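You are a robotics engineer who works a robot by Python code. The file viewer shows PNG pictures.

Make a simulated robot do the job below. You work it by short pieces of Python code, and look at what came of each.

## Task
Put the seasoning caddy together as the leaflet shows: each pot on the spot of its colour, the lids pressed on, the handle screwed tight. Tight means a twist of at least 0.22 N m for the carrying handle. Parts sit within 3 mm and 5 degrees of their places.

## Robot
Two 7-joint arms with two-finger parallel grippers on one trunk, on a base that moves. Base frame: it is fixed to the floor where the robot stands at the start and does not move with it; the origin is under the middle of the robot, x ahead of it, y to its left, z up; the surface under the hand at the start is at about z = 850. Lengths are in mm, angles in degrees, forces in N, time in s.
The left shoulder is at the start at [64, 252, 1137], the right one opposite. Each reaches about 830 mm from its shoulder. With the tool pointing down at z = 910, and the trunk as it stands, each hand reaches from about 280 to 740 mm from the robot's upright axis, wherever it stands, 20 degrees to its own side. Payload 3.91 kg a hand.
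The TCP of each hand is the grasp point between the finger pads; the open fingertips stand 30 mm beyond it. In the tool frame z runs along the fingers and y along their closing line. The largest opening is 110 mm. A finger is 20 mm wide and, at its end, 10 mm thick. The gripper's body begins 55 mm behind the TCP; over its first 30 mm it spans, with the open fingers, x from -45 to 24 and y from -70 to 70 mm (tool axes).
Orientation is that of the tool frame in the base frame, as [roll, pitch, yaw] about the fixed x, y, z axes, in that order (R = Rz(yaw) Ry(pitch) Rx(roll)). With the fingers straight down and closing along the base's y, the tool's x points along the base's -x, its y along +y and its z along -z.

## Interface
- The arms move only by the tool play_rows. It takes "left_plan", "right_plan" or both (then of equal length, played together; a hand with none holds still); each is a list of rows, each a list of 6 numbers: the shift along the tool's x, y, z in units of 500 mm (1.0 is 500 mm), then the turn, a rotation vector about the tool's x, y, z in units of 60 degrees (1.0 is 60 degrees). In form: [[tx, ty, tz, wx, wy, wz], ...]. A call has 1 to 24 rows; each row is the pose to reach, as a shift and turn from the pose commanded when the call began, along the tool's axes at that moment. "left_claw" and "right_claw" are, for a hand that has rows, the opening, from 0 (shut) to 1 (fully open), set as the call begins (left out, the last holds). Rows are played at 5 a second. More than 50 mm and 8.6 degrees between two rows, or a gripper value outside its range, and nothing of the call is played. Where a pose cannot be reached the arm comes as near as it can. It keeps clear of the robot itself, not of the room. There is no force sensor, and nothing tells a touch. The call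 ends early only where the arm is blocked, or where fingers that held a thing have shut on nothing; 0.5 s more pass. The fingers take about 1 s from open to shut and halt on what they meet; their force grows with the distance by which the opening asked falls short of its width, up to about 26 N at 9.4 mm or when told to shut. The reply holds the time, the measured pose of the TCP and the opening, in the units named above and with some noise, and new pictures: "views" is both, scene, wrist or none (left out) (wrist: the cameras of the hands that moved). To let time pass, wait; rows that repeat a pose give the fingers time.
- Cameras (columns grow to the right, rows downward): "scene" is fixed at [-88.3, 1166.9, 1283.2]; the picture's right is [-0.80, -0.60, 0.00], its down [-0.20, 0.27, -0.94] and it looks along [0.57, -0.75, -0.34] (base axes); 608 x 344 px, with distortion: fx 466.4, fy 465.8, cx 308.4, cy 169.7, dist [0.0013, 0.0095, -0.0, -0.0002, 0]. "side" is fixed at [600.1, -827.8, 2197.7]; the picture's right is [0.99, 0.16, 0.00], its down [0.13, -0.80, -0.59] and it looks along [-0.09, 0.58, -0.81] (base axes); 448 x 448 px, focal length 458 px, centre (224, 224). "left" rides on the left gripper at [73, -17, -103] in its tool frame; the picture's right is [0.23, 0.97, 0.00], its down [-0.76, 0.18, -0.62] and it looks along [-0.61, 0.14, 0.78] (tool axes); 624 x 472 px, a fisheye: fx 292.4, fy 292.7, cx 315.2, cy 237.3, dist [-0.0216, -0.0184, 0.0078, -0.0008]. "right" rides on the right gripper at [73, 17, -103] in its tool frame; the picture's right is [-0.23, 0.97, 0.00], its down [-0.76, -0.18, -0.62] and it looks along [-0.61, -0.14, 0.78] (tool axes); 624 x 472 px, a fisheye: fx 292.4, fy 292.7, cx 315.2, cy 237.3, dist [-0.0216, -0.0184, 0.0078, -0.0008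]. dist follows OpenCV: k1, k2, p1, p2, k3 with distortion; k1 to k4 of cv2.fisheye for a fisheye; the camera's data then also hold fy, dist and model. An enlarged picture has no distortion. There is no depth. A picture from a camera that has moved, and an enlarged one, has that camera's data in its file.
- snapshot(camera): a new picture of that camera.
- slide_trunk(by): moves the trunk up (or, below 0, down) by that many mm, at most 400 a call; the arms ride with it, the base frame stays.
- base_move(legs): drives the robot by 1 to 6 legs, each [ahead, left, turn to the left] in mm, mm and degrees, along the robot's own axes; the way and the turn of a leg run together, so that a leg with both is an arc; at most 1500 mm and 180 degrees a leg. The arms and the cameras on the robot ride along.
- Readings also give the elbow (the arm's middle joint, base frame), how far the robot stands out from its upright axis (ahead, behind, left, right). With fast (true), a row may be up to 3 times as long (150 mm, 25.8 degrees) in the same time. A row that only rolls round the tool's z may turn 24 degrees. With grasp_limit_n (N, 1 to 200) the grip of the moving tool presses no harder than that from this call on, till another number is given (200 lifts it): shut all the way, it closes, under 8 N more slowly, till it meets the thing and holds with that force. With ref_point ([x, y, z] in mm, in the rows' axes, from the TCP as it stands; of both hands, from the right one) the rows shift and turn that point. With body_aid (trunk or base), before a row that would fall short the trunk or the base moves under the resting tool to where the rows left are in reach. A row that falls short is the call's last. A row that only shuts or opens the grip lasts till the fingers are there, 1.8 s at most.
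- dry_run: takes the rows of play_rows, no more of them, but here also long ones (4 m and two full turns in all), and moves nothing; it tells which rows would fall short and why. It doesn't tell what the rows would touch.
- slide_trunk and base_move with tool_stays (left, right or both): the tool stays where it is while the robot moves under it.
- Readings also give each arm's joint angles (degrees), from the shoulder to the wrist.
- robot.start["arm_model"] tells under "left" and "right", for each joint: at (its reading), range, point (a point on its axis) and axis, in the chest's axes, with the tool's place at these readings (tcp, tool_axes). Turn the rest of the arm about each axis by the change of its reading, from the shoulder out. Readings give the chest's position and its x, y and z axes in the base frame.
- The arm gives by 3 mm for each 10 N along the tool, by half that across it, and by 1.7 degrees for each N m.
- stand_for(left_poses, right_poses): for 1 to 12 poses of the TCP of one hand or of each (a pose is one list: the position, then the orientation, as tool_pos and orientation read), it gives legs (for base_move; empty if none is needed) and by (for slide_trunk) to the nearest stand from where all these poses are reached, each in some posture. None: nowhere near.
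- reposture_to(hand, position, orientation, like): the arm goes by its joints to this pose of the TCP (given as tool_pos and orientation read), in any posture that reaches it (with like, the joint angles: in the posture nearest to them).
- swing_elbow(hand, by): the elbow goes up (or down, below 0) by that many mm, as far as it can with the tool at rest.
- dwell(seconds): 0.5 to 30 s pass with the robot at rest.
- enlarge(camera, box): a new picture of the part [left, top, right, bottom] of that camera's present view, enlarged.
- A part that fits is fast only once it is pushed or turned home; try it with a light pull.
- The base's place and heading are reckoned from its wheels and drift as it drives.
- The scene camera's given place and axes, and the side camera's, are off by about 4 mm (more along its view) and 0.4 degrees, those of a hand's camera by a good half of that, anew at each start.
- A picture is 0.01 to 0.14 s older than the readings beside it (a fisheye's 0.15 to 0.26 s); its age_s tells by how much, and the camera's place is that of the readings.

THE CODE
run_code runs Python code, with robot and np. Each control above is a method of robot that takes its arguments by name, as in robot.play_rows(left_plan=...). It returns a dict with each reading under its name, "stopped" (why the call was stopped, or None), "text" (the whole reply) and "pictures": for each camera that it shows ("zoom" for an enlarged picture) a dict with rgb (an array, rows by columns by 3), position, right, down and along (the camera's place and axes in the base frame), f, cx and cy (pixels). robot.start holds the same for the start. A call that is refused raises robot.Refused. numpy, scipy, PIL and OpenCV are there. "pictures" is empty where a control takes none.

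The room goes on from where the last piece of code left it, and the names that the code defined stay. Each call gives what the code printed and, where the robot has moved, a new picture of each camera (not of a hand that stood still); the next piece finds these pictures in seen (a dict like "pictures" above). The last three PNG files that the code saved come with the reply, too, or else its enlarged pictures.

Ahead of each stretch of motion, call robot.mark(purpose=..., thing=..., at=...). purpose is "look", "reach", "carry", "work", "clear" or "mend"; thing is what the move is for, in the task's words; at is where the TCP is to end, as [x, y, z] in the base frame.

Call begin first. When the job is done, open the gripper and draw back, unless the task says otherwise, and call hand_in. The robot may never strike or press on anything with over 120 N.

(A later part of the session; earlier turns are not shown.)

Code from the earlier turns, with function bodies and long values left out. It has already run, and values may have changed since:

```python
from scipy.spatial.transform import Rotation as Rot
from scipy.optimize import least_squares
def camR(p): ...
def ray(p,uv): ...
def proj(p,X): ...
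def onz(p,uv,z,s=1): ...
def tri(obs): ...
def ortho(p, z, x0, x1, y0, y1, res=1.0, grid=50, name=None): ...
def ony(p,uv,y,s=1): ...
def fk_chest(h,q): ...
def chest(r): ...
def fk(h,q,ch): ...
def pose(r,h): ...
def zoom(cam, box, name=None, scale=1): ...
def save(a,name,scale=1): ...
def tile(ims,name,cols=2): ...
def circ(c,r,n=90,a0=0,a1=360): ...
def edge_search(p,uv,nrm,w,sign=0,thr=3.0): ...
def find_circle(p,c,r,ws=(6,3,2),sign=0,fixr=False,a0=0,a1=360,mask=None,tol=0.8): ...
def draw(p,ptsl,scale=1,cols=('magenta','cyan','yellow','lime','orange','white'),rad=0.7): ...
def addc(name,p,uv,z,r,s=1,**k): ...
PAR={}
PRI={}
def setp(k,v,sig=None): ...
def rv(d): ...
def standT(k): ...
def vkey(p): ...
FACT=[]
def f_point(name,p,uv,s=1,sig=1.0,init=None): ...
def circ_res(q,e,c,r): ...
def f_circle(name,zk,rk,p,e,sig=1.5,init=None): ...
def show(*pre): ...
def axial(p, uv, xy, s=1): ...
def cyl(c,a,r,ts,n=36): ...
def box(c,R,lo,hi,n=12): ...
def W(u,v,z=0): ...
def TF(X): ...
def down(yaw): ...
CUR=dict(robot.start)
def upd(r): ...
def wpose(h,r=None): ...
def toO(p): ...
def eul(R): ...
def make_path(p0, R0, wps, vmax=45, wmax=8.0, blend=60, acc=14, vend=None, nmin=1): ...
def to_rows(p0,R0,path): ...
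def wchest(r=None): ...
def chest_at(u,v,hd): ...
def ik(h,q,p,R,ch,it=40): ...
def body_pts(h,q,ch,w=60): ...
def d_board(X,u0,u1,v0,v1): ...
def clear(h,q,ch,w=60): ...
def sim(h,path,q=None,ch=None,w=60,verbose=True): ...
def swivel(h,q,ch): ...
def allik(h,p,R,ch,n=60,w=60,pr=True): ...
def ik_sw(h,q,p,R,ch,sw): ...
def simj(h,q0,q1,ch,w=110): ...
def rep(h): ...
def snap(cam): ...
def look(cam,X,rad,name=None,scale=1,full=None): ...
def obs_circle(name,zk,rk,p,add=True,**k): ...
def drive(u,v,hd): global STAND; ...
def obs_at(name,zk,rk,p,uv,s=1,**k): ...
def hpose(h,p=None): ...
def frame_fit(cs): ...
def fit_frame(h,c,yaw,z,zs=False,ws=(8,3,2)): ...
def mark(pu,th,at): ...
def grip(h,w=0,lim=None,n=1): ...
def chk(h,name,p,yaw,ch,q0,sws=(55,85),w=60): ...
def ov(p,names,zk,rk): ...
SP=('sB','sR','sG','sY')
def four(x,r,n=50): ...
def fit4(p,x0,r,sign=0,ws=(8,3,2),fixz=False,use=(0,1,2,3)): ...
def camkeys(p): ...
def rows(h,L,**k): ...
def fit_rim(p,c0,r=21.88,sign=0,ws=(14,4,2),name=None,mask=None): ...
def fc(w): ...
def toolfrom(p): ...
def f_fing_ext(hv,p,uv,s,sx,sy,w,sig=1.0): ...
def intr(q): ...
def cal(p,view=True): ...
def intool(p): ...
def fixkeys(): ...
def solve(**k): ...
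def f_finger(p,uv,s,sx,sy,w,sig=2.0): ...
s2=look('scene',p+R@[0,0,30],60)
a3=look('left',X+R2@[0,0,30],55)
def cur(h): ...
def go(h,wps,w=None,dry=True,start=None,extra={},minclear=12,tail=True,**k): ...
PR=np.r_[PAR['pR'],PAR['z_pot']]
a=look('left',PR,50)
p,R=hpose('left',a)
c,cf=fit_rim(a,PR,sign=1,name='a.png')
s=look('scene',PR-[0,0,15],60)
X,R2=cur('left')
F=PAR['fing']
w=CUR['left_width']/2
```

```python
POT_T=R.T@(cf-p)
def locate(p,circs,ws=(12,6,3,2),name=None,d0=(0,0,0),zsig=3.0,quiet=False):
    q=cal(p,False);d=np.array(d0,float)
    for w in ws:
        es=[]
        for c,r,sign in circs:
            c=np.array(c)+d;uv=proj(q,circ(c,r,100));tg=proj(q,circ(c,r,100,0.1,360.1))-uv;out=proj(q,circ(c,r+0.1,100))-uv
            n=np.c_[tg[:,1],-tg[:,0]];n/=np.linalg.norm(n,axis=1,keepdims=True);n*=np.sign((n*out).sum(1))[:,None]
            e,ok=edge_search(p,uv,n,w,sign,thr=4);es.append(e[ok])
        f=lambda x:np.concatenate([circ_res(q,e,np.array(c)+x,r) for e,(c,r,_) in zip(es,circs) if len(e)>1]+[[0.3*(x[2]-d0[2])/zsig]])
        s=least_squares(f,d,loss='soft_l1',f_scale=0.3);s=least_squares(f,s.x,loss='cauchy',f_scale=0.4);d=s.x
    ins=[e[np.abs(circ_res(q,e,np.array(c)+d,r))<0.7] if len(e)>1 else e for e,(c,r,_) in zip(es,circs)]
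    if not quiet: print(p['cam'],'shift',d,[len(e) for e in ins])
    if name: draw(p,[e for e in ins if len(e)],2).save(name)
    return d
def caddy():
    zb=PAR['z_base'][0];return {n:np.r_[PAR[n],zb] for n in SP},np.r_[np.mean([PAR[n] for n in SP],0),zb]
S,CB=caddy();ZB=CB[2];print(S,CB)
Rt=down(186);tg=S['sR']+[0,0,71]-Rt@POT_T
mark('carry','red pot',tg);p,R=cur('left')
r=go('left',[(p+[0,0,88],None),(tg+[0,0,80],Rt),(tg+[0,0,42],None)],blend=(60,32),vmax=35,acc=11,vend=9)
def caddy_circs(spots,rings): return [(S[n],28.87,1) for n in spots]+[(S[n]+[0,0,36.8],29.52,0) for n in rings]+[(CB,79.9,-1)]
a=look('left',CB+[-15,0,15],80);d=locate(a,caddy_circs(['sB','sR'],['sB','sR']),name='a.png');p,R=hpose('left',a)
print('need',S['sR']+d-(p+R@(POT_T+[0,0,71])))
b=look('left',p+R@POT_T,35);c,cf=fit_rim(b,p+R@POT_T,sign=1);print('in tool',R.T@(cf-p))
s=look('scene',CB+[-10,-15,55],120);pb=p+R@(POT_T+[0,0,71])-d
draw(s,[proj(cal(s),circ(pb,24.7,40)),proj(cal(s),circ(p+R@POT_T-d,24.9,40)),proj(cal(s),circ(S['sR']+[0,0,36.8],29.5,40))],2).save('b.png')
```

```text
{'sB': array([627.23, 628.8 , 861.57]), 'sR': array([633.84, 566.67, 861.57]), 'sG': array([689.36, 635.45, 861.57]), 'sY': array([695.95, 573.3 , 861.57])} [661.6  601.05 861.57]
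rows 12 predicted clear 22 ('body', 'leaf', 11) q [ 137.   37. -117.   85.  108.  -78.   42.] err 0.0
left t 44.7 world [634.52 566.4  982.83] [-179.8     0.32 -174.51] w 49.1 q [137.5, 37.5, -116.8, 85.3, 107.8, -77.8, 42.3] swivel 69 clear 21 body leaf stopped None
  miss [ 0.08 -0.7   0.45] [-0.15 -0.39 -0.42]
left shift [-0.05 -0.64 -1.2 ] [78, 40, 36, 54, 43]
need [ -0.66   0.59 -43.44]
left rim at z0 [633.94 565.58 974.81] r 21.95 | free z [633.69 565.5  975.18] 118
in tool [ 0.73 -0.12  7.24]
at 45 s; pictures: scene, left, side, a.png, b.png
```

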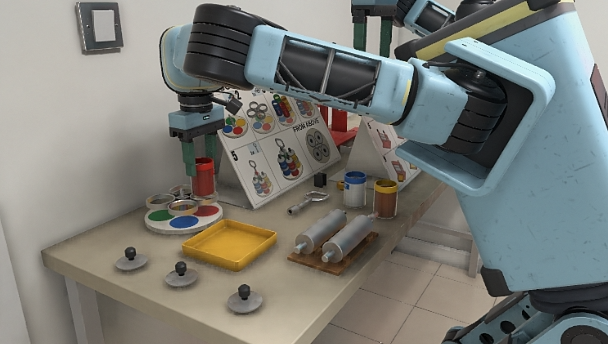

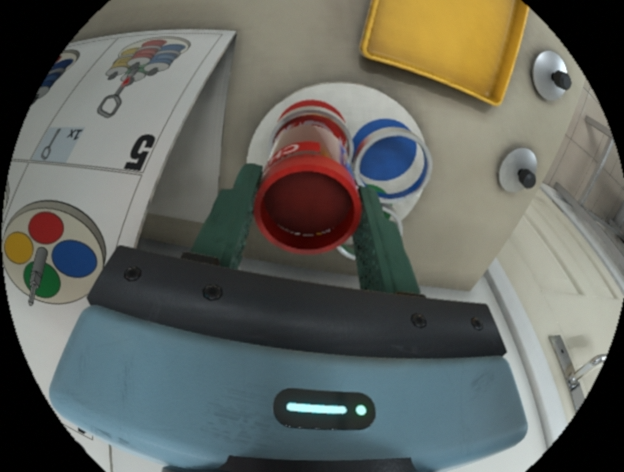

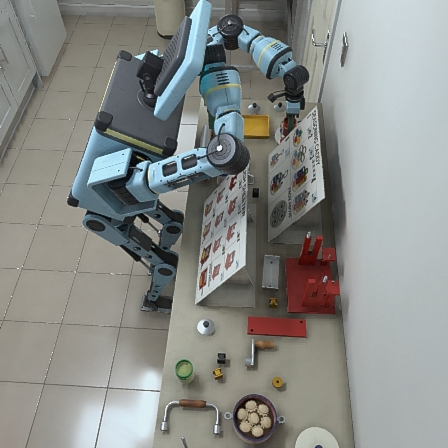

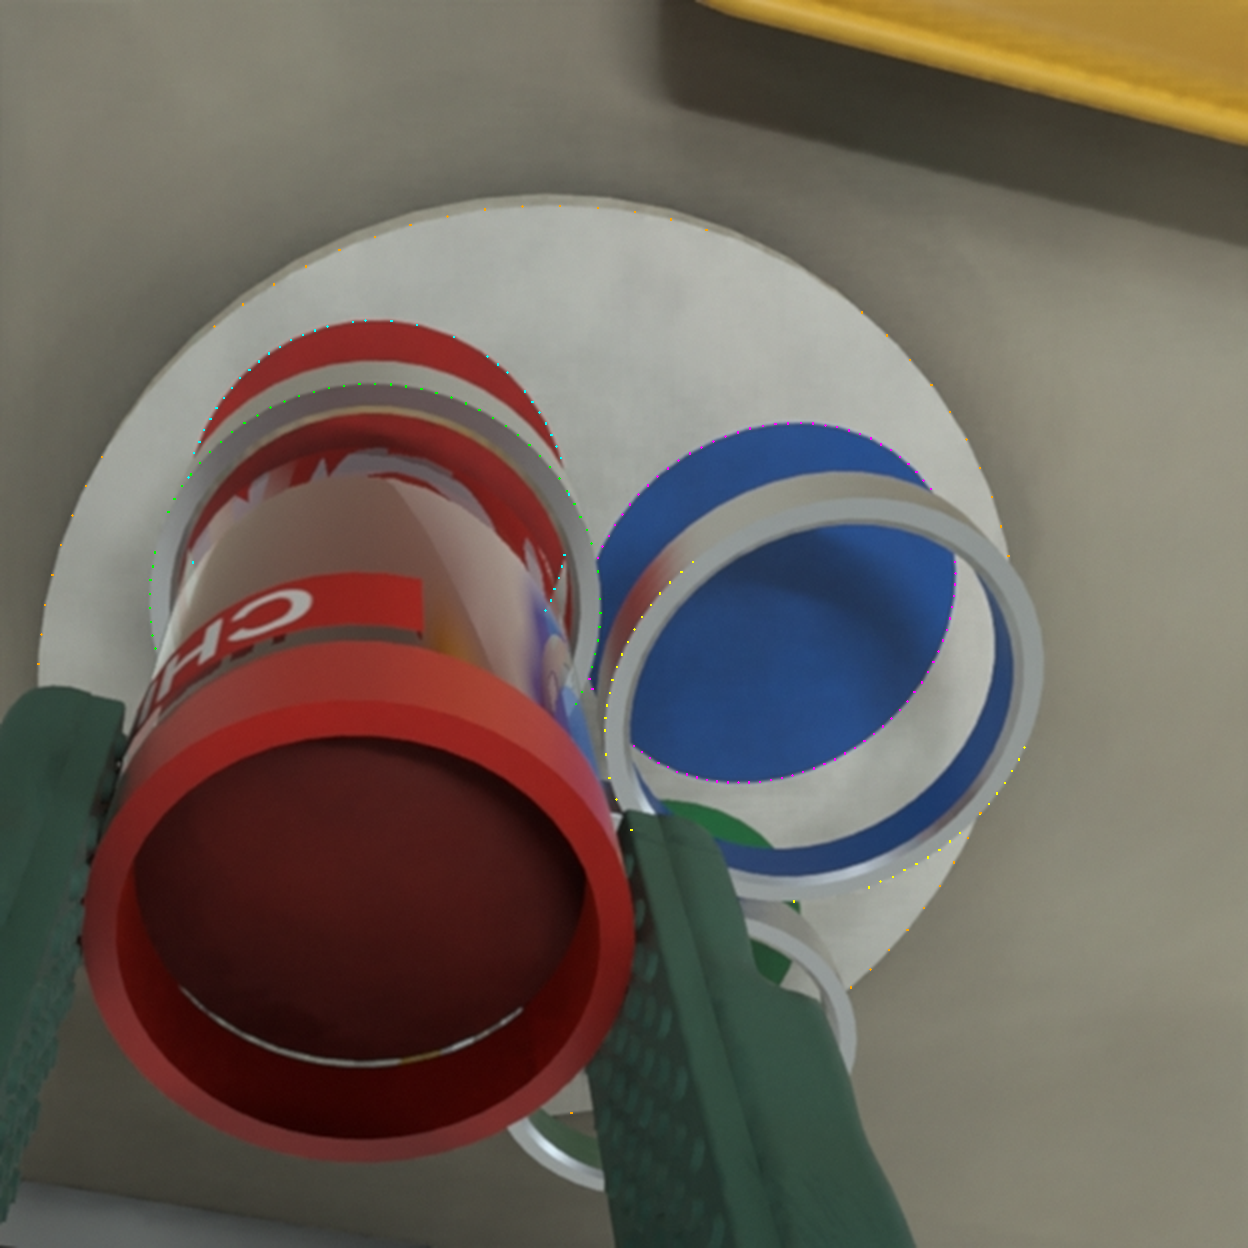

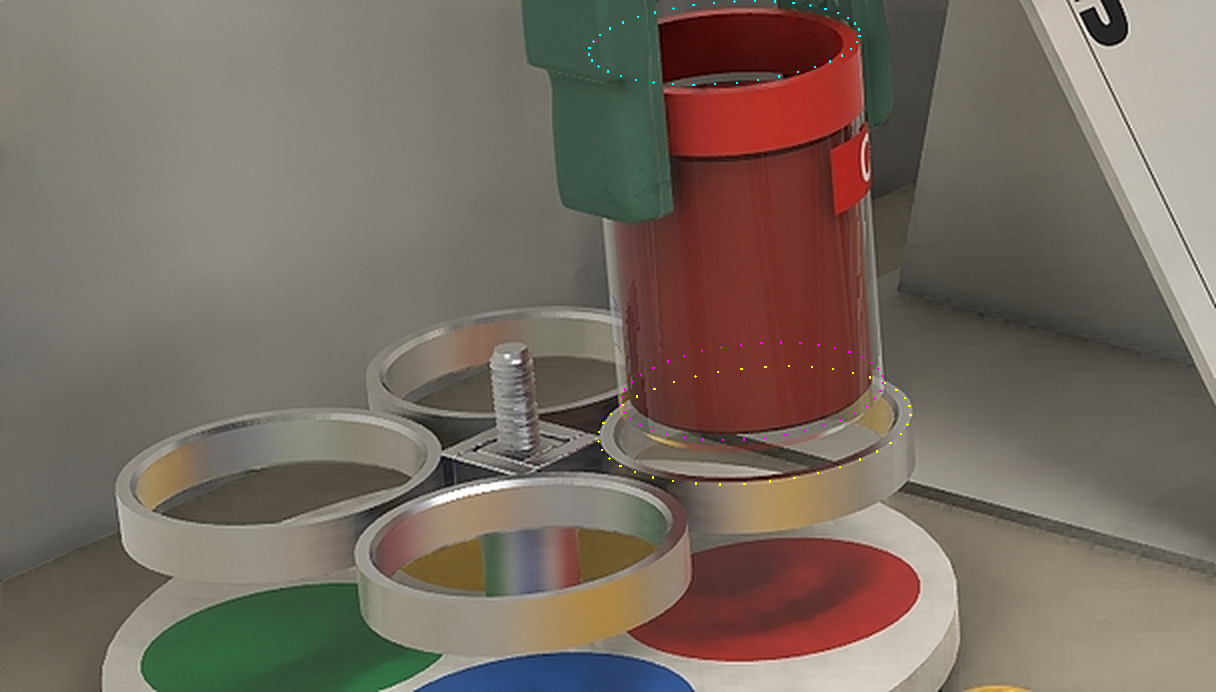

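```python
p,R=cur('left')
r=go('left',[(p+[-0.4,0.5,-3],None),(p+[-0.4,0.5,-42.6],R)],blend=2,acc=5,vmax=12,tail=False)
s=look('scene',CB+[-10,-15,45],120)
draw(s,[proj(cal(s),circ(S['sR'],24.7,40)),proj(cal(s),circ(S['sR']+[0,0,71],24.9,40)),proj(cal(s),circ(S['sR']+[0,0,36.8],29.5,40))],2).save('b.png')
```

```text
rows 6 predicted clear 21 ('body', 'leaf', 2) q [ 134.   37. -118.   86.  105.  -73.   43.] err 0.0
left t 46.2 world [633.53 566.58 941.53] [-179.9     0.32 -174.51] w 49.1 q [134.6, 37.1, -119.1, 85.7, 105.9, -73.4, 42.9] swivel 67 clear 22 body leaf stopped None
  miss [-0.06 -0.04  1.75] [ 0.04  0.04 -0.01]
at 46 s; pictures: scene, left, side, b.png
```

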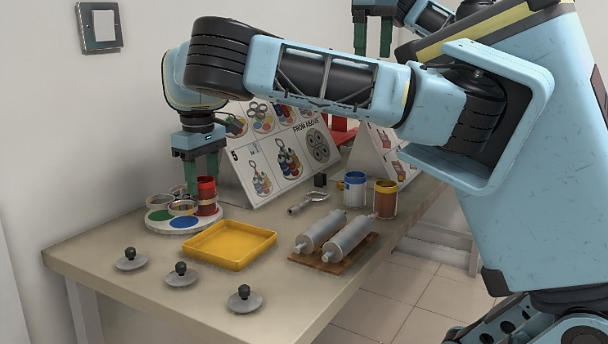

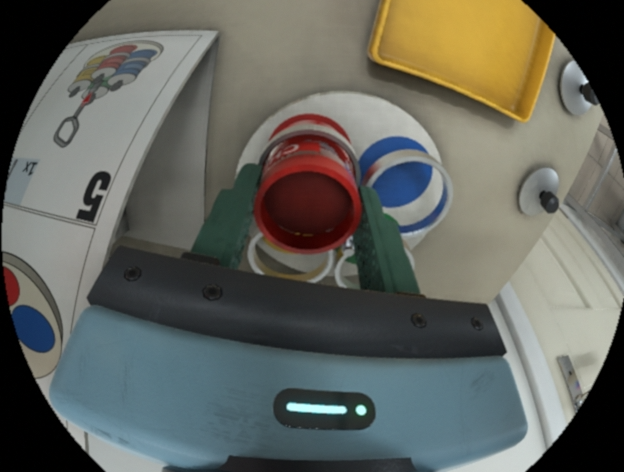

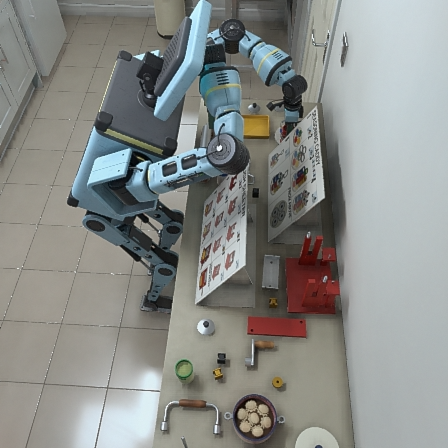

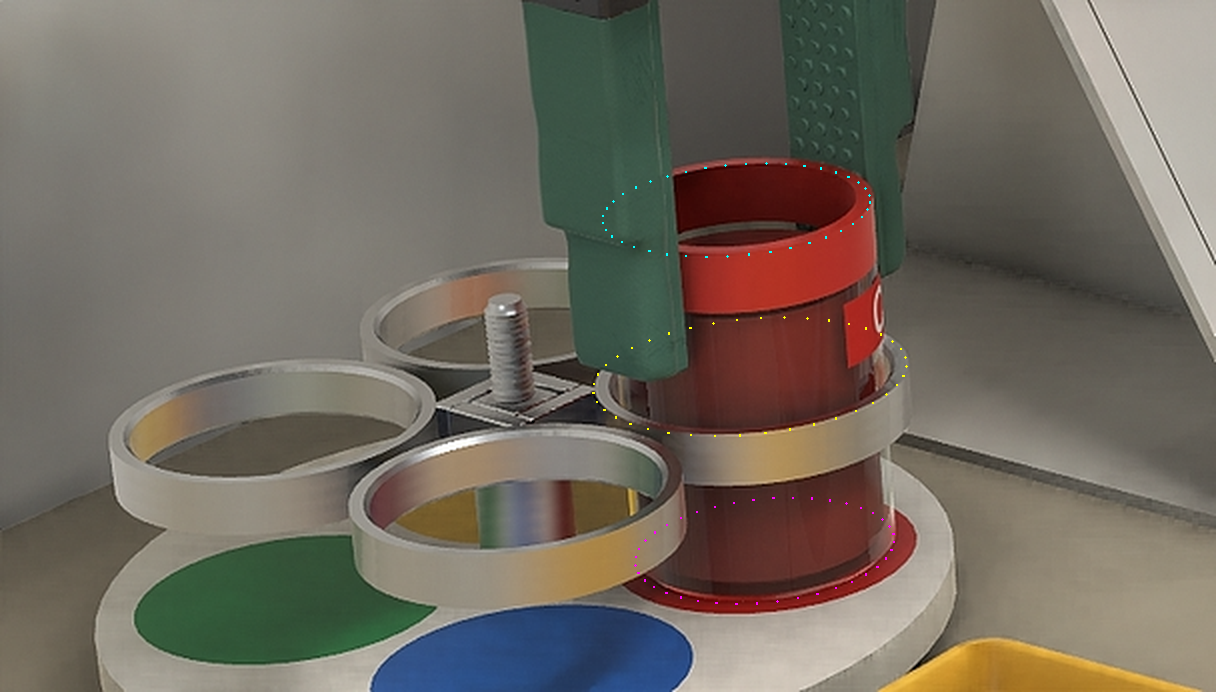

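```python
p,R=cur('left');mark('clear','red pot',p+[0,0,60]);grip('left',70)
s=look('scene',CB+[-10,-15,45],120)
draw(s,[proj(cal(s),circ(S['sR'],24.7,40)),proj(cal(s),circ(S['sR']+[0,0,71.5],24.9,40))],2).save('b.png')
PG=np.r_[PAR['pG'],PAR['z_pot']];PY=np.r_[PAR['pY'],PAR['z_pot']];PB=np.r_[PAR['pB'],PAR['z_pot']]
pr,Rr=cur('right');pl,Rl=cur('left');print(TF(pr),TF(PG))
pathR=make_path(pr,Rr,[(W(455,0,1170),None),(W(420,-400,1100),None),(PG+[0,0,90],down(115)),(PG+[0,0,50],None)],blend=(150,100,40),vmax=48)
pathL=make_path(pl,Rl,[(pl+[0,0,65],down(186)),(W(480,470,1015),None),(PY+[0,0,85],down(141)),(PY+[0,0,46],None)],blend=(35,80,38),vmax=36)
def trace(h,path,w=70,q=None,ch=None):
    q=CUR[h+'_joint angles'] if q is None else q;ch=ch or wchest()
    for p,R in path:
        q,e=ik(h,q,p,R,ch);print(TF(p).round(),q.round(),'e%.0f sw %.0f'%(e,swivel(h,q,ch)),'%.0f %s %s'%clear(h,q,ch,w))
    return q
trace('right',pathR,80);trace('left',pathL)
print(robot.dry_run(right_plan=to_rows(pr,Rr,pathR))['text'])
```

```text
left t 46.8 world [633.53 566.38 939.63] [-180.      0.32 -174.51] w 70.2 q [134.4, 37.1, -119.1, 85.8, 105.9, -73.2, 42.9] swivel 67 clear 21 body leaf stopped None
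[ 408.99  281.14 1204.85] [ 374.71 -472.54  920.51]
[ 410.  272. 1204.] [140.   6. -66. 104. -59. 108. -71.] e0 sw 88 116 elbow dough
[ 414.  250. 1201.] [140.  10. -65. 107. -58. 108. -70.] e0 sw 89 112 elbow dough
[ 420.  215. 1197.] [139.  16. -65. 112. -57. 109. -68.] e0 sw 90 106 elbow dough
[ 427.  168. 1191.] [137.  24. -65. 116. -56. 109. -68.] e0 sw 93 99 fing dough
[ 435.  122. 1185.] [136.  33. -64. 120. -55. 111. -69.] e0 sw 96 80 fing dough
[ 441.   75. 1179.] [136.  42. -65. 123. -55. 112. -71.] e0 sw 99 69 fing dough
[ 444.   28. 1172.] [135.  51. -65. 124. -56. 113. -74.] e0 sw 101 59 fing dough
[ 446.  -19. 1165.] [137.  60. -69. 125. -57. 114. -79.] e0 sw 103 51 fing dough
[ 446.  -67. 1158.] [142.  69. -76. 125. -59. 114. -86.] e0 sw 103 45 fing dough
[ 445. -114. 1150.] [152.  76. -89. 123. -62. 114. -92.] e0 sw 103 40 fing dough
[ 441. -160. 1142.] [ 169.   82. -108.  121.  -65.  114.  -98.] e5 sw 105 34 fing dough
[ 437. -207. 1134.] [ 169.   88. -108.  118.  -71.  114. -103.] e25 sw 110 23 fing dough
[ 433. -254. 1126.] [ 115.   92.  -55.  113.  -76.  114. -109.] e30 sw 111 18 fing dough
[ 429. -301. 1117.] [  89.   99.  -36.  107.  -77.  114. -116.] e0 sw 104 41 fing dough
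[ 423. -347. 1107.] [  92.  101.  -43.  100.  -81.  112. -123.] e0 sw 103 73 fing dough
[ 415. -391. 1090.] [  94.  103.  -48.   94.  -83.  109. -127.] e0 sw 100 114 fing dough
[ 402. -428. 1064.] [  94.  105.  -54.   89.  -84.  104. -130.] e0 sw 96 153 fing dough
[ 385. -456. 1030.] [  93.  107.  -61.   86.  -84.   97. -131.] e0 sw 90 178 cam dough
[ 377. -469.  999.] [  93.  108.  -67.   84.  -83.   91. -132.] e0 sw 85 177 cam dough
[ 375. -472.  978.] [  92.  108.  -70.   84.  -82.   87. -133.] e0 sw 82 173 cam dough
[ 375. -473.  971.] [  92.  108.  -72.   84.  -82.   86. -133.] e0 sw 81 171 cam dough
[688. 499. 947.] [ 135.   37. -119.   86.  106.  -74.   43.] e0 sw 67 20 body leaf
[688. 499. 967.] [ 137.   37. -118.   86.  107.  -76.   43.] e0 sw 68 20 body leaf
[679. 498. 996.] [ 140.   38. -117.   87.  109.  -79.   44.] e0 sw 69 27 fing leaf
[ 648.  494. 1007.] [ 143.   41. -117.   96.  109.  -79.   44.] e0 sw 70 34 fing leaf
[ 614.  489. 1008.] [ 145.   44. -117.  104.  108.  -79.   46.] e0 sw 71 61 fing leaf
[ 580.  484. 1010.] [ 147.   47. -117.  112.  107.  -79.   48.] e0 sw 72 92 fing leaf
[ 546.  479. 1012.] [ 148.   50. -117.  119.  107.  -79.   49.] e0 sw 72 123 fing leaf
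[ 513.  469. 1013.] [ 150.   51. -116.  126.  107.  -79.   51.] e0 sw 73 153 fing leaf
[ 483.  453. 1013.] [ 150.   50. -115.  132.  107.  -78.   53.] e0 sw 72 168 fing leaf
[ 457.  431. 1013.] [ 151.   46. -113.  136.  108.  -76.   56.] e0 sw 71 179 fing leaf
[ 436.  404. 1011.] [ 150.   41. -111.  138.  109.  -74.   60.] e0 sw 69 181 body dough
[ 417.  375. 1010.] [ 150.   35. -109.  139.  109.  -71.   63.] e0 sw 66 162 fing dough
[ 398.  347. 1008.] [ 150.   28. -106.  140.  110.  -69.   66.] e0 sw 64 143 fing dough
[ 379.  318. 1007.] [ 149.   22. -104.  139.  110.  -67.   69.] e0 sw 62 129 fing dough
[364. 296. 992.] [ 148.   15. -104.  139.  108.  -65.   71.] e0 sw 61 119 fing dough
[361. 291. 974.] [ 146.   13. -106.  139.  104.  -63.   74.] e0 sw 60 111 fing dough
[361. 291. 967.] [ 146.   12. -107.  139.  103.  -63.   75.] e0 sw 60 108 fing dough
right hand would fall short: row 12, 13, 14, 15, 16, 17, 18, 19, 20, 21 (row 12: joint 1, 6 at its end (1 is at the shoulder); short by 42.0 mm and 4.0 degrees; another posture of the arm reaches the last pose; with body_aid the robot looks for a place from which the rows are in reach)
at 47 s; pictures: scene, left, side, b.png
```

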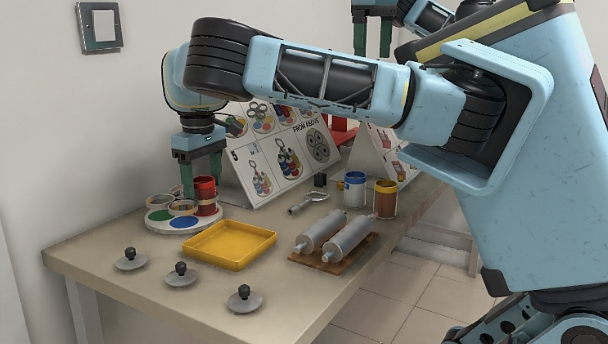

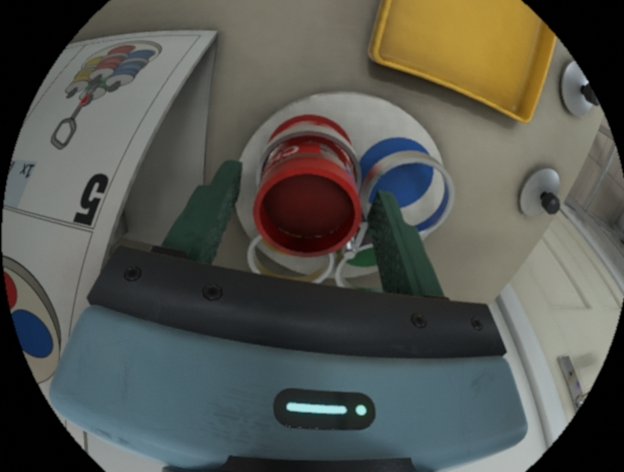

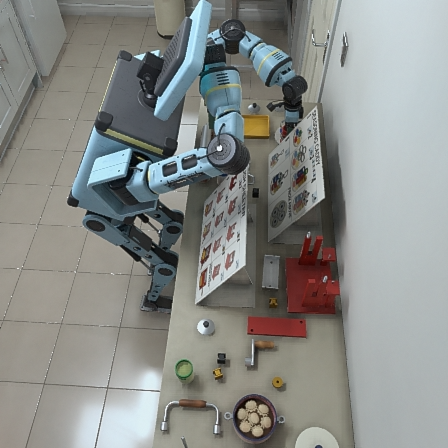

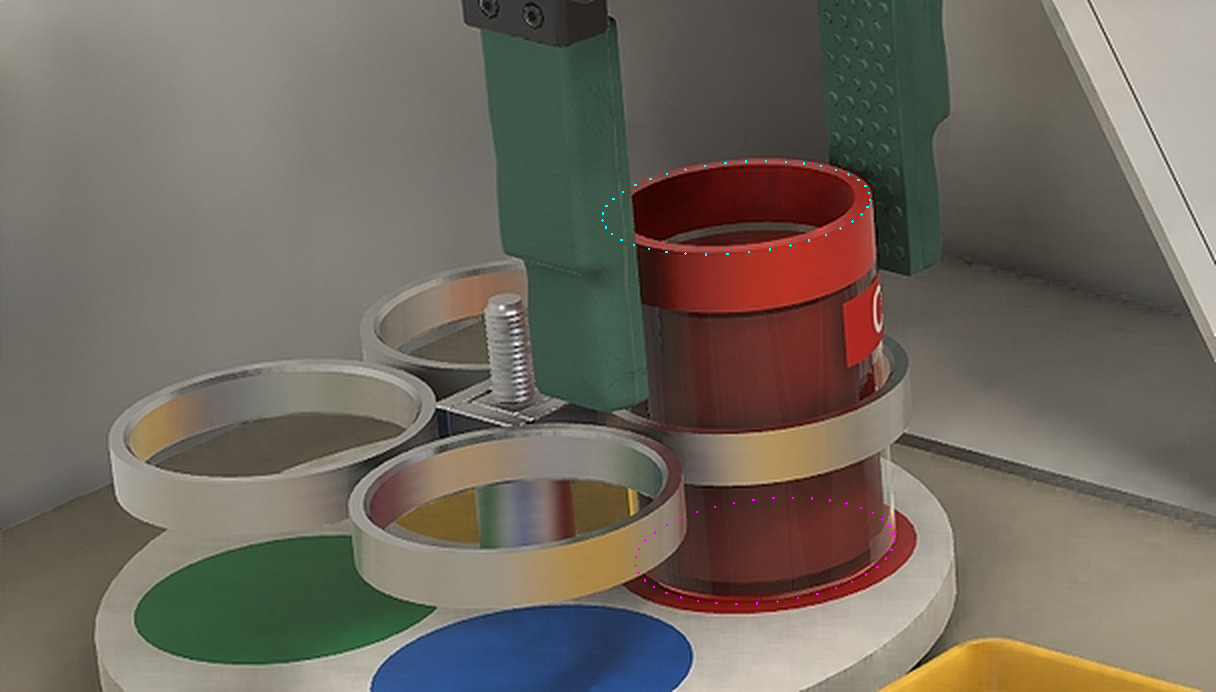

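```python
def addtail(p0,R0,path):
    (pa,Ra),(pb,Rb)=([(p0,R0)]+path)[-2:];return path[:-1]+[(pb+(pa-pb)*0.06,Rb),(pb,Rb)]
def go2(L,Rr_,wl=None,wr=None,extra={}):
    (pl,Rl,pathL),(pr,Rr,pathR)=L,Rr_;n=max(len(pathL),len(pathR))
    pathL=pathL+[pathL[-1]]*(n-len(pathL));pathR=pathR+[pathR[-1]]*(n-len(pathR))
    sim('left',pathL,w=wl or CUR['left_width']);sim('right',pathR,w=wr or CUR['right_width'])
    args=dict(left_plan=to_rows(pl,Rl,pathL),right_plan=to_rows(pr,Rr,pathR))
    t=robot.dry_run(**args)['text'];print(t);assert 'row ' not in t,t
    if wl is not None: args['left_claw']=wl/110
    if wr is not None: args['right_claw']=wr/110
    r=upd(robot.play_rows(**args,**extra));rep('left');rep('right');return r
print(robot.dry_run(left_plan=[[0,0,-0.01,0,0,0]])['text'])
pathR=make_path(pr,Rr,[(W(435,95,1170),None)],vmax=36)
mark('reach','yellow pot',PY+[0,0,8])
r=go2((pl,Rl,addtail(pl,Rl,pathL)),(pr,Rr,pathR),wr=80)
a=look('left',PY,40);c,cf=fit_rim(a,PY,sign=1,name='a.png');p,R=hpose('left',a);print(c-p,cf-p,PY-cur('left')[0])
```

```text
every row is in reach
sim left n 18 err 0.1 clear 20 ('body', 'leaf', 0) q [ 146.   12. -107.  139.  103.  -63.   75.] elbow [ 472.  546. 1292.]
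sim right n 18 err 0.1 clear 83 ('fing', 'dough', 7) q [132.  38. -62. 124. -56. 112. -84.] elbow [ 436. -184. 1229.]
every row is in reach
Traceback (most recent call last):
  File "code50", line 16, in <module>
    r=go2((pl,Rl,addtail(pl,Rl,pathL)),(pr,Rr,pathR),wr=80)
  File "code50", line 9, in go2
    t=robot.dry_run(**args)['text'];print(t);assert 'row ' not in t,t
                                                    ^^^^^^^^^^^^^^^
AssertionError: every row is in reach
at 47 s; pictures: scene, side
```

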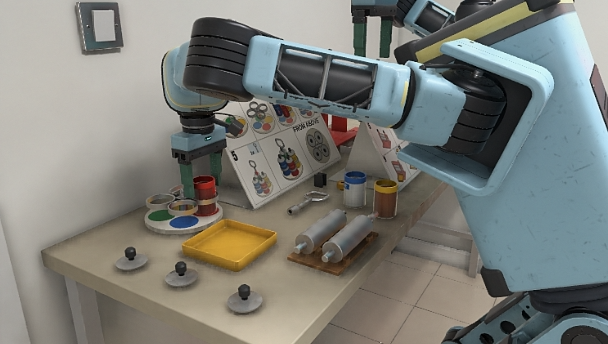

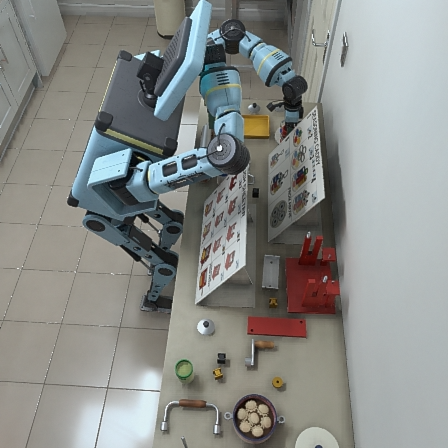

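```python
def go2(L,Rr_,wl=None,wr=None,extra={}):
    (pl,Rl,pathL),(pr,Rr,pathR)=L,Rr_;n=max(len(pathL),len(pathR))
    pathL=pathL+[pathL[-1]]*(n-len(pathL));pathR=pathR+[pathR[-1]]*(n-len(pathR))
    sim('left',pathL,w=wl or CUR['left_width']);sim('right',pathR,w=wr or CUR['right_width'])
    args=dict(left_plan=to_rows(pl,Rl,pathL),right_plan=to_rows(pr,Rr,pathR))
    t=robot.dry_run(**args)['text'];assert t.strip()=='every row is in reach',t
    if wl is not None: args['left_claw']=wl/110
    if wr is not None: args['right_claw']=wr/110
    r=upd(robot.play_rows(**args,**extra));rep('left');rep('right');return r
r=go2((pl,Rl,addtail(pl,Rl,pathL)),(pr,Rr,pathR),wr=80)
a=look('left',PY,40);c,cf=fit_rim(a,PY,sign=1,name='a.png');p,R=hpose('left',a);print(c-p,cf-p,PY-cur('left')[0])
```

```text
sim left n 18 err 0.1 clear 20 ('body', 'leaf', 0) q [ 146.   12. -107.  139.  103.  -63.   75.] elbow [ 472.  546. 1292.]
sim right n 18 err 0.1 clear 83 ('fing', 'dough', 7) q [132.  38. -62. 124. -56. 112. -84.] elbow [ 436. -184. 1229.]
left t 50.6 world [329.54 325.73 965.54] [179.79   0.01 141.39] w 70.2 q [145.3, 12.3, -106.9, 138.7, 102.4, -63.0, 75.1] swivel 60 clear 108 fing dough stopped None
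right t 50.6 world [ 421.77  139.   1170.26] [ 179.8     0.12 -174.61] w 79.9 q [144.1, 41.1, -75.7, 123.6, -53.8, 103.6, -90.3] swivel 88 clear 83 fing dough stopped None
left rim at z0 [329.29 325.65 920.51] r 21.80 | free z [329.55 325.52 919.97] 120
[ -0.27   0.19 -45.63] [ -0.01   0.06 -46.16] [  0.09   0.55 -45.33]
at 51 s; pictures: scene, right, left, side, a.png
```

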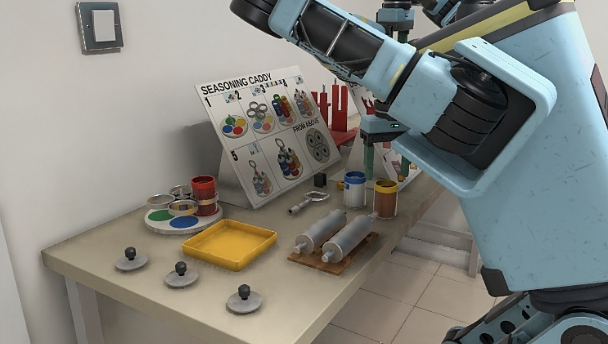

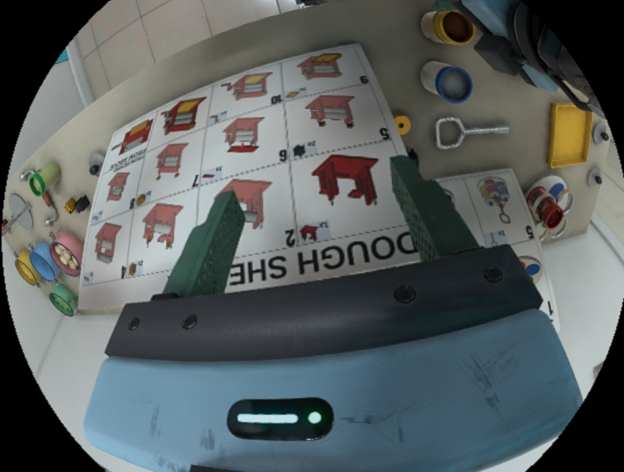

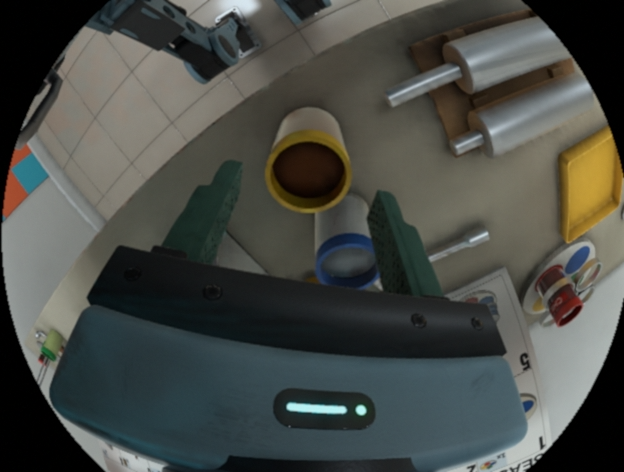

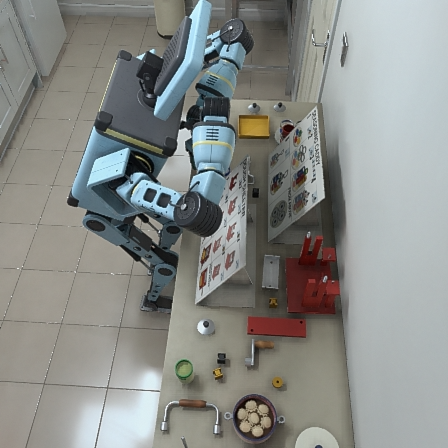

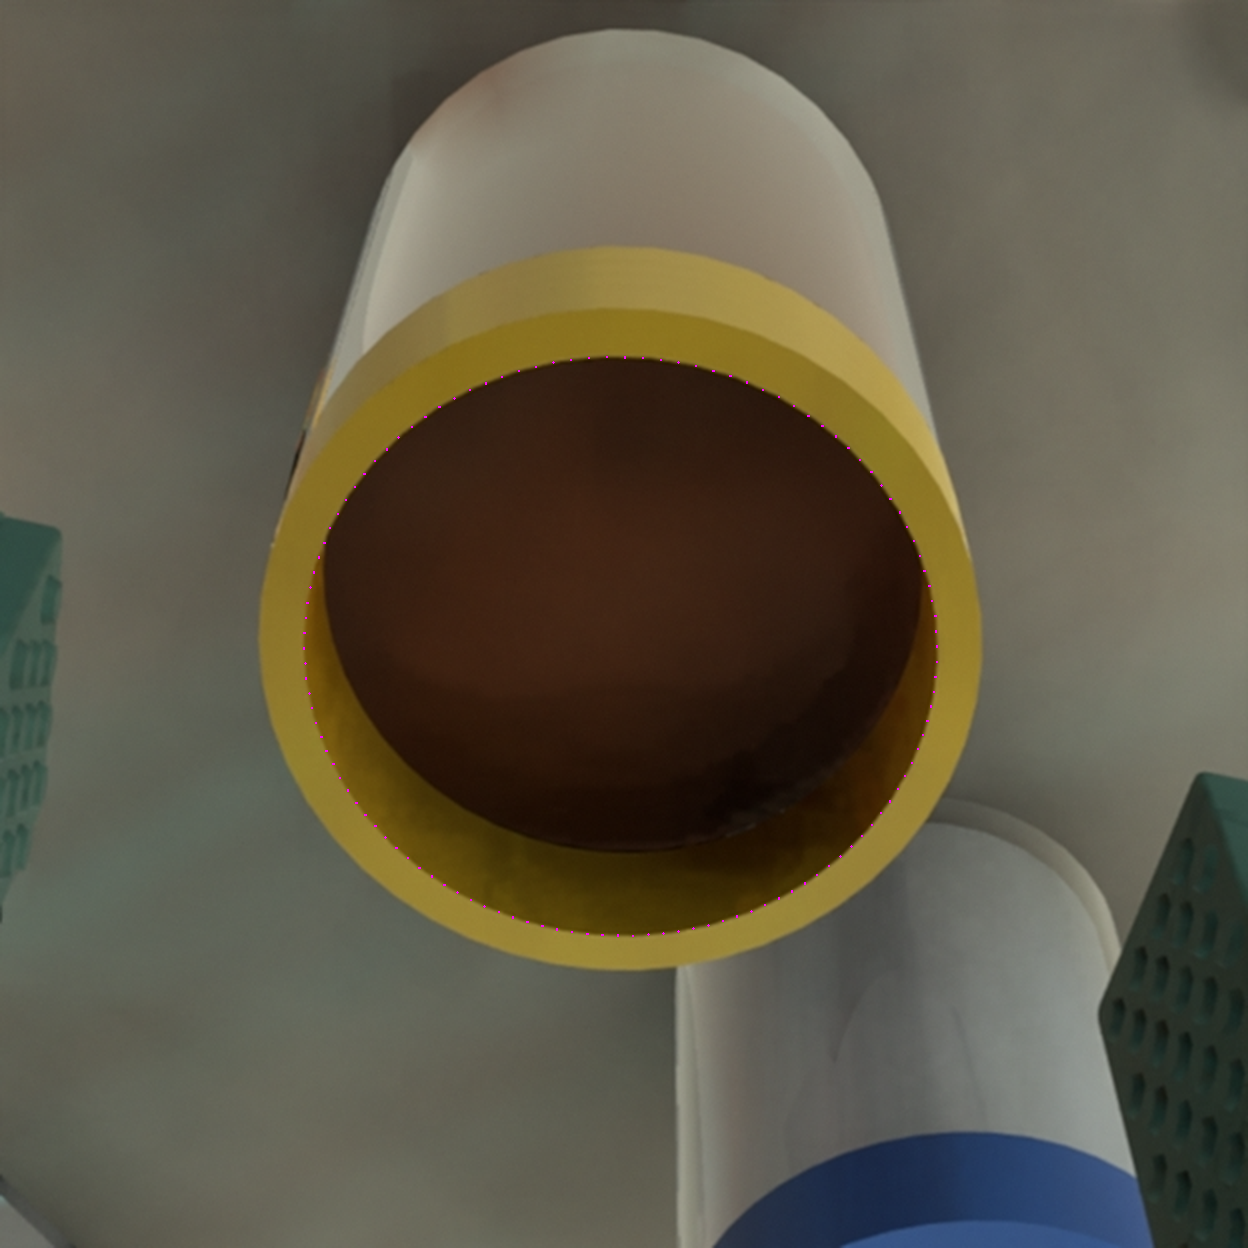

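```python
def take_pot(h,cf,p_,yaw,sign=1):
    p0,R0=cur(h);go(h,[(p0+(cf-p_)+[0,0,8],down(yaw))],acc=10,tail=False);grip(h,0)
    assert 47<CUR[h+'_width']<51
    p,R=hpose(h);a=look(h,p+R@[0,0,8],35);c,cf=fit_rim(a,p+R@[0,0,8],sign=sign);T=R.T@(cf-p);print('in tool',T);assert np.linalg.norm(T-[0,0,8])<3;return T
POT_T=take_pot('left',cf,p,141)
Rt=down(141);tg=S['sY']+[0,0,72]-Rt@POT_T
mark('carry','yellow pot',tg);p,R=cur('left')
r=go('left',[(p+[0,8,100],None),(W(560,505,1036),None),(tg+[0,0,95],Rt),(tg+[0,0,42],None)],blend=(55,80,24),vmax=38,acc=11,vend=7)
def pot_check(h,spot,spots,rings,extra=[],sign=1):
    a=look(h,CB+[0,0,20],85);d=locate(a,caddy_circs(spots,rings)+extra,name='a.png');p,R=hpose(h,a)
    b=look(h,p+R@POT_T,35);c,cf=fit_rim(b,p+R@POT_T,sign=sign);T=R.T@(cf-p);print('in tool',T,'tilt',R[:2,2])
    pb=p+R@(T+[0,0,72])-d;print('need',S[spot]-pb,'| by readings',S[spot]-(cur(h)[0]+R@(T+[0,0,72])))
    s=look('scene',CB+[0,0,58],125)
    draw(s,[proj(cal(s),circ(pb,24.7,40)),proj(cal(s),circ(p+R@T-d,24.9,40)),proj(cal(s),circ(S[spot]+[0,0,36.8],29.5,40))],2).save('b.png')
    return S[spot]-pb
need=pot_check('left','sY',['sB','sG'],['sB','sG','sY'])
```

```text
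rows 4 predicted clear 95 ('fing', 'dough', 3) q [ 142.   10. -112.  139.   94.  -60.   78.] err 0.1
left t 51.8 world [329.44 326.53 928.14] [-179.71   -0.19  140.89] w 70.2 q [141.7, 9.8, -112.7, 138.5, 94.6, -59.7, 78.0] swivel 60 clear 96 fing dough stopped None
  miss [ 0.6   0.23 -0.1 ] [-0.14  0.3  -0.01]
left t 52.8 world [329.44 326.53 928.14] [-179.61   -0.19  140.89] w 49.6 q [141.7, 9.9, -112.7, 138.5, 94.6, -59.7, 78.0] swivel 60 clear 96 body dough stopped None
left rim at z0 [331.44 324.84 919.  ] r 22.19 | free z [330.51 325.34 920.57] 113
in tool [ 0.32 -0.17  6.43]
rows 21 predicted clear 22 ('body', 'leaf', 18) q [ 131.   29. -111.   63.  108.  -83.  -13.] err 0.0
left t 57.2 world [696.02 571.58 984.65] [179.89   0.01 140.89] w 49.6 q [130.0, 28.8, -109.9, 63.8, 106.4, -83.5, -12.5] swivel 73 clear 19 body leaf stopped None
  miss [ 0.25 -1.42  2.67] [ 0.14 -0.11 -0.05]
left shift [-0.23  0.36 -0.42] [58, 69, 19, 48, 37, 50]
left rim at z0 [696.9  572.13 978.26] r 21.92 | free z [696.8  572.21 978.45] 106
in tool [ 0.33 -0.09  6.24] tilt [0. 0.]
need [ -1.26   1.19 -45.3 ] | by readings [ -0.49   1.07 -44.86]
at 57 s; pictures: scene, left, side, a.png, b.png
```

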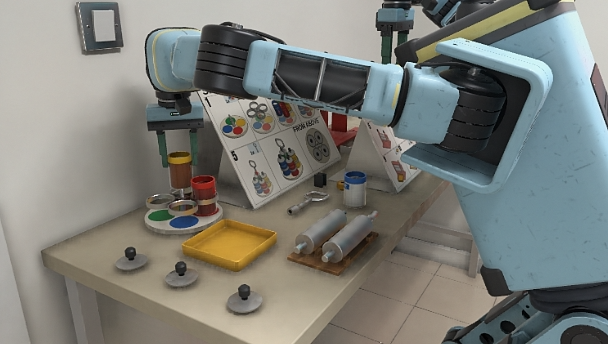

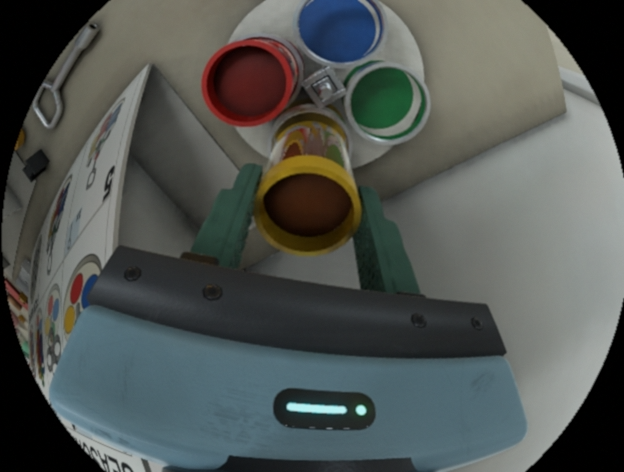

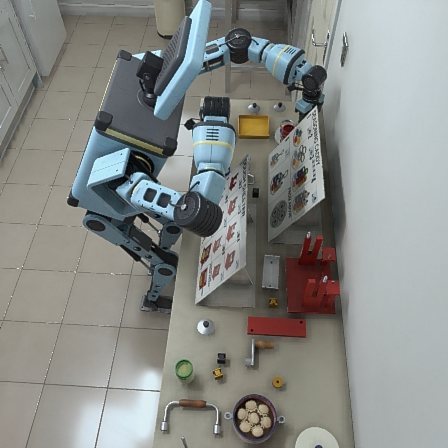

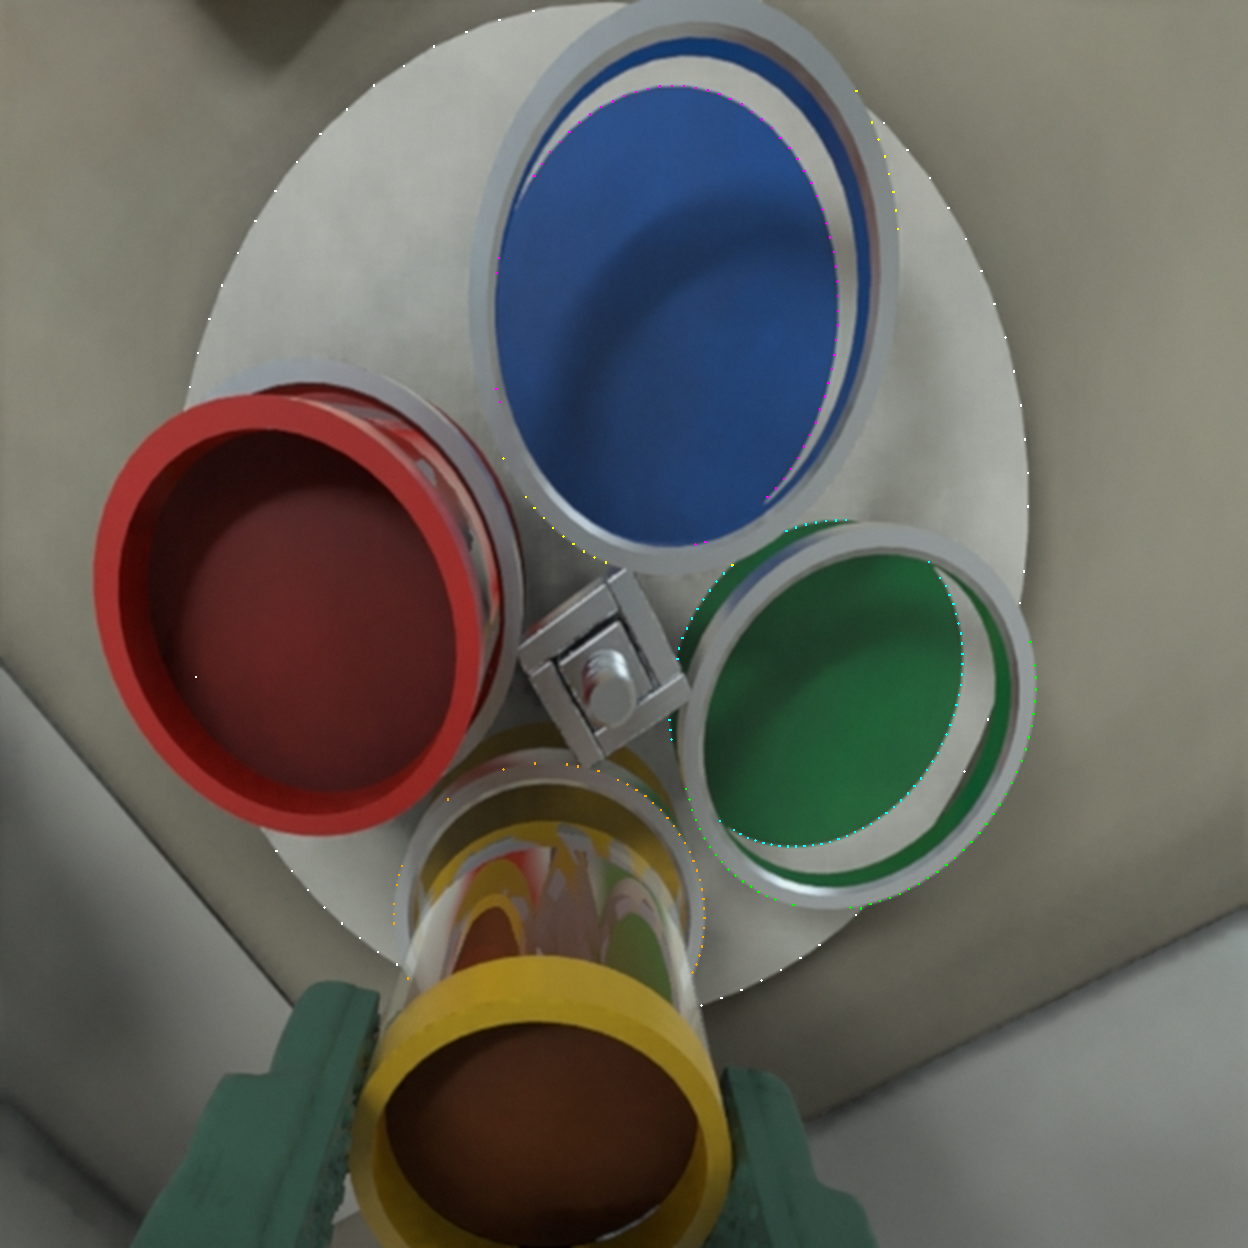

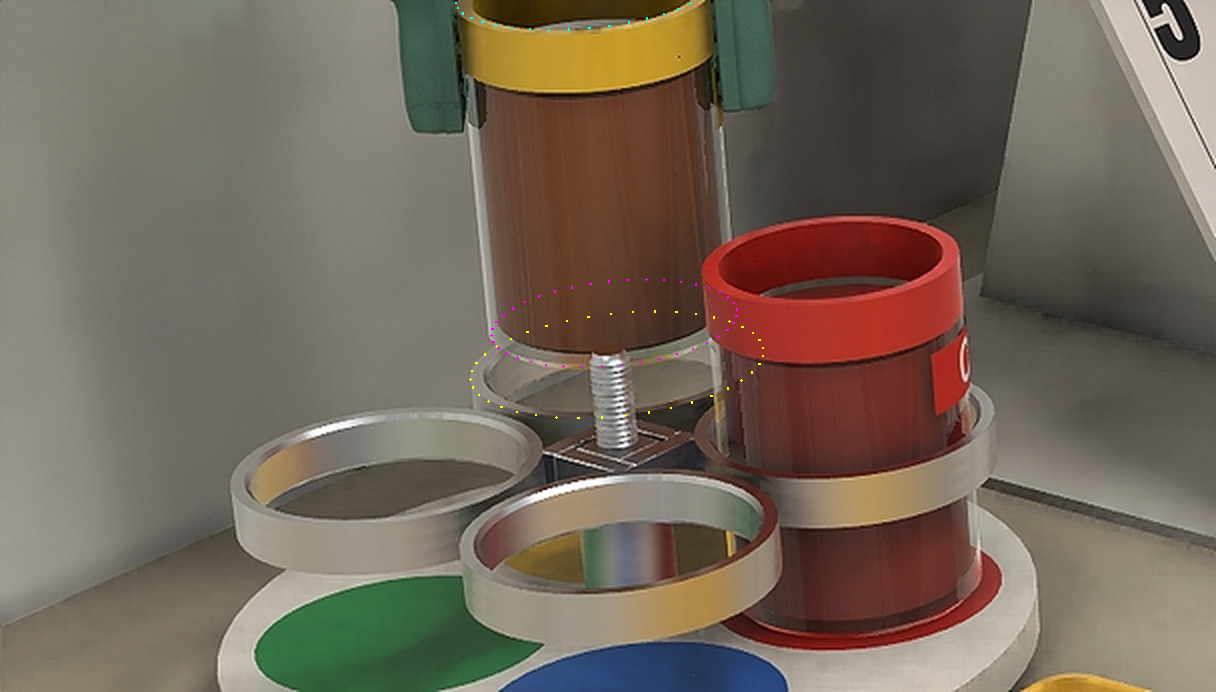

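```python
def set_pot(h,need,wopen=66):
    p,R=cur(h)
    go(h,[(p+[need[0],need[1],-4],None),(p+need+[0,0,-0.4],R)],blend=2,acc=5,vmax=12,tail=False)
    miss=cur(h)[0][2]-(p+need)[2];assert miss<2.5,miss
    mark('clear','pot',cur(h)[0]+[0,0,60]);grip(h,wopen)
set_pot('left',np.array([-1.25,0.85,-45.2]))
s=look('scene',CB+[0,0,45],120)
draw(s,[proj(cal(s),circ(S['sY']+[0,0,72],24.9,40))],2).save('b.png')
p,R=cur('left');mark('reach','blue pot',PB+[0,0,8])
r=go('left',[(p+[0,0,62],None),(W(590,490,1008),None),(PB+[0,0,80],down(141)),(PB+[0,0,46],None)],blend=(30,70,32),vmax=42)
a=look('left',PB,40);c,cf=fit_rim(a,PB,sign=0,name='a.png');p,R=hpose('left',a);print(c-p,cf-p,PB-cur('left')[0])
```

```text
rows 7 predicted clear 21 ('body', 'leaf', 0) q [ 126.   29. -111.   64.  105.  -79.  -12.] err 0.0
left t 58.8 world [693.53 572.03 940.35] [179.99   0.01 140.89] w 49.6 q [126.9, 29.0, -112.1, 64.5, 105.7, -78.7, -12.2] swivel 71 clear 21 body leaf stopped None
  miss [-0.14 -0.52  1.75] [-0.19  0.1  -0.02]
left t 59.4 world [694.4  573.14 939.25] [179.99   0.01 140.89] w 66.3 q [126.7, 29.0, -112.1, 64.6, 105.6, -78.6, -12.1] swivel 71 clear 21 body leaf stopped None
rows 16 predicted clear 22 ('body', 'leaf', 1) q [ 140.   16. -108.  125.  104.  -69.   59.] err 0.0
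left t 62.8 world [409.08 319.68 965.66] [179.89   0.01 140.79] w 66.3 q [139.9, 15.5, -107.8, 125.2, 102.9, -68.6, 59.1] swivel 65 clear 58 body dough stopped None
  miss [-0.18 -0.48 -1.9 ] [ 0.04 -0.09 -0.14]
left rim at z0 [409.2  320.25 920.51] r 21.57 | free z [410.16 319.72 918.38] 116
[ -1.26   0.73 -43.06] [ -0.3   0.2 -45.2] [  0.18   0.48 -44.1 ]
at 63 s; pictures: scene, left, side, b.png, a.png
```

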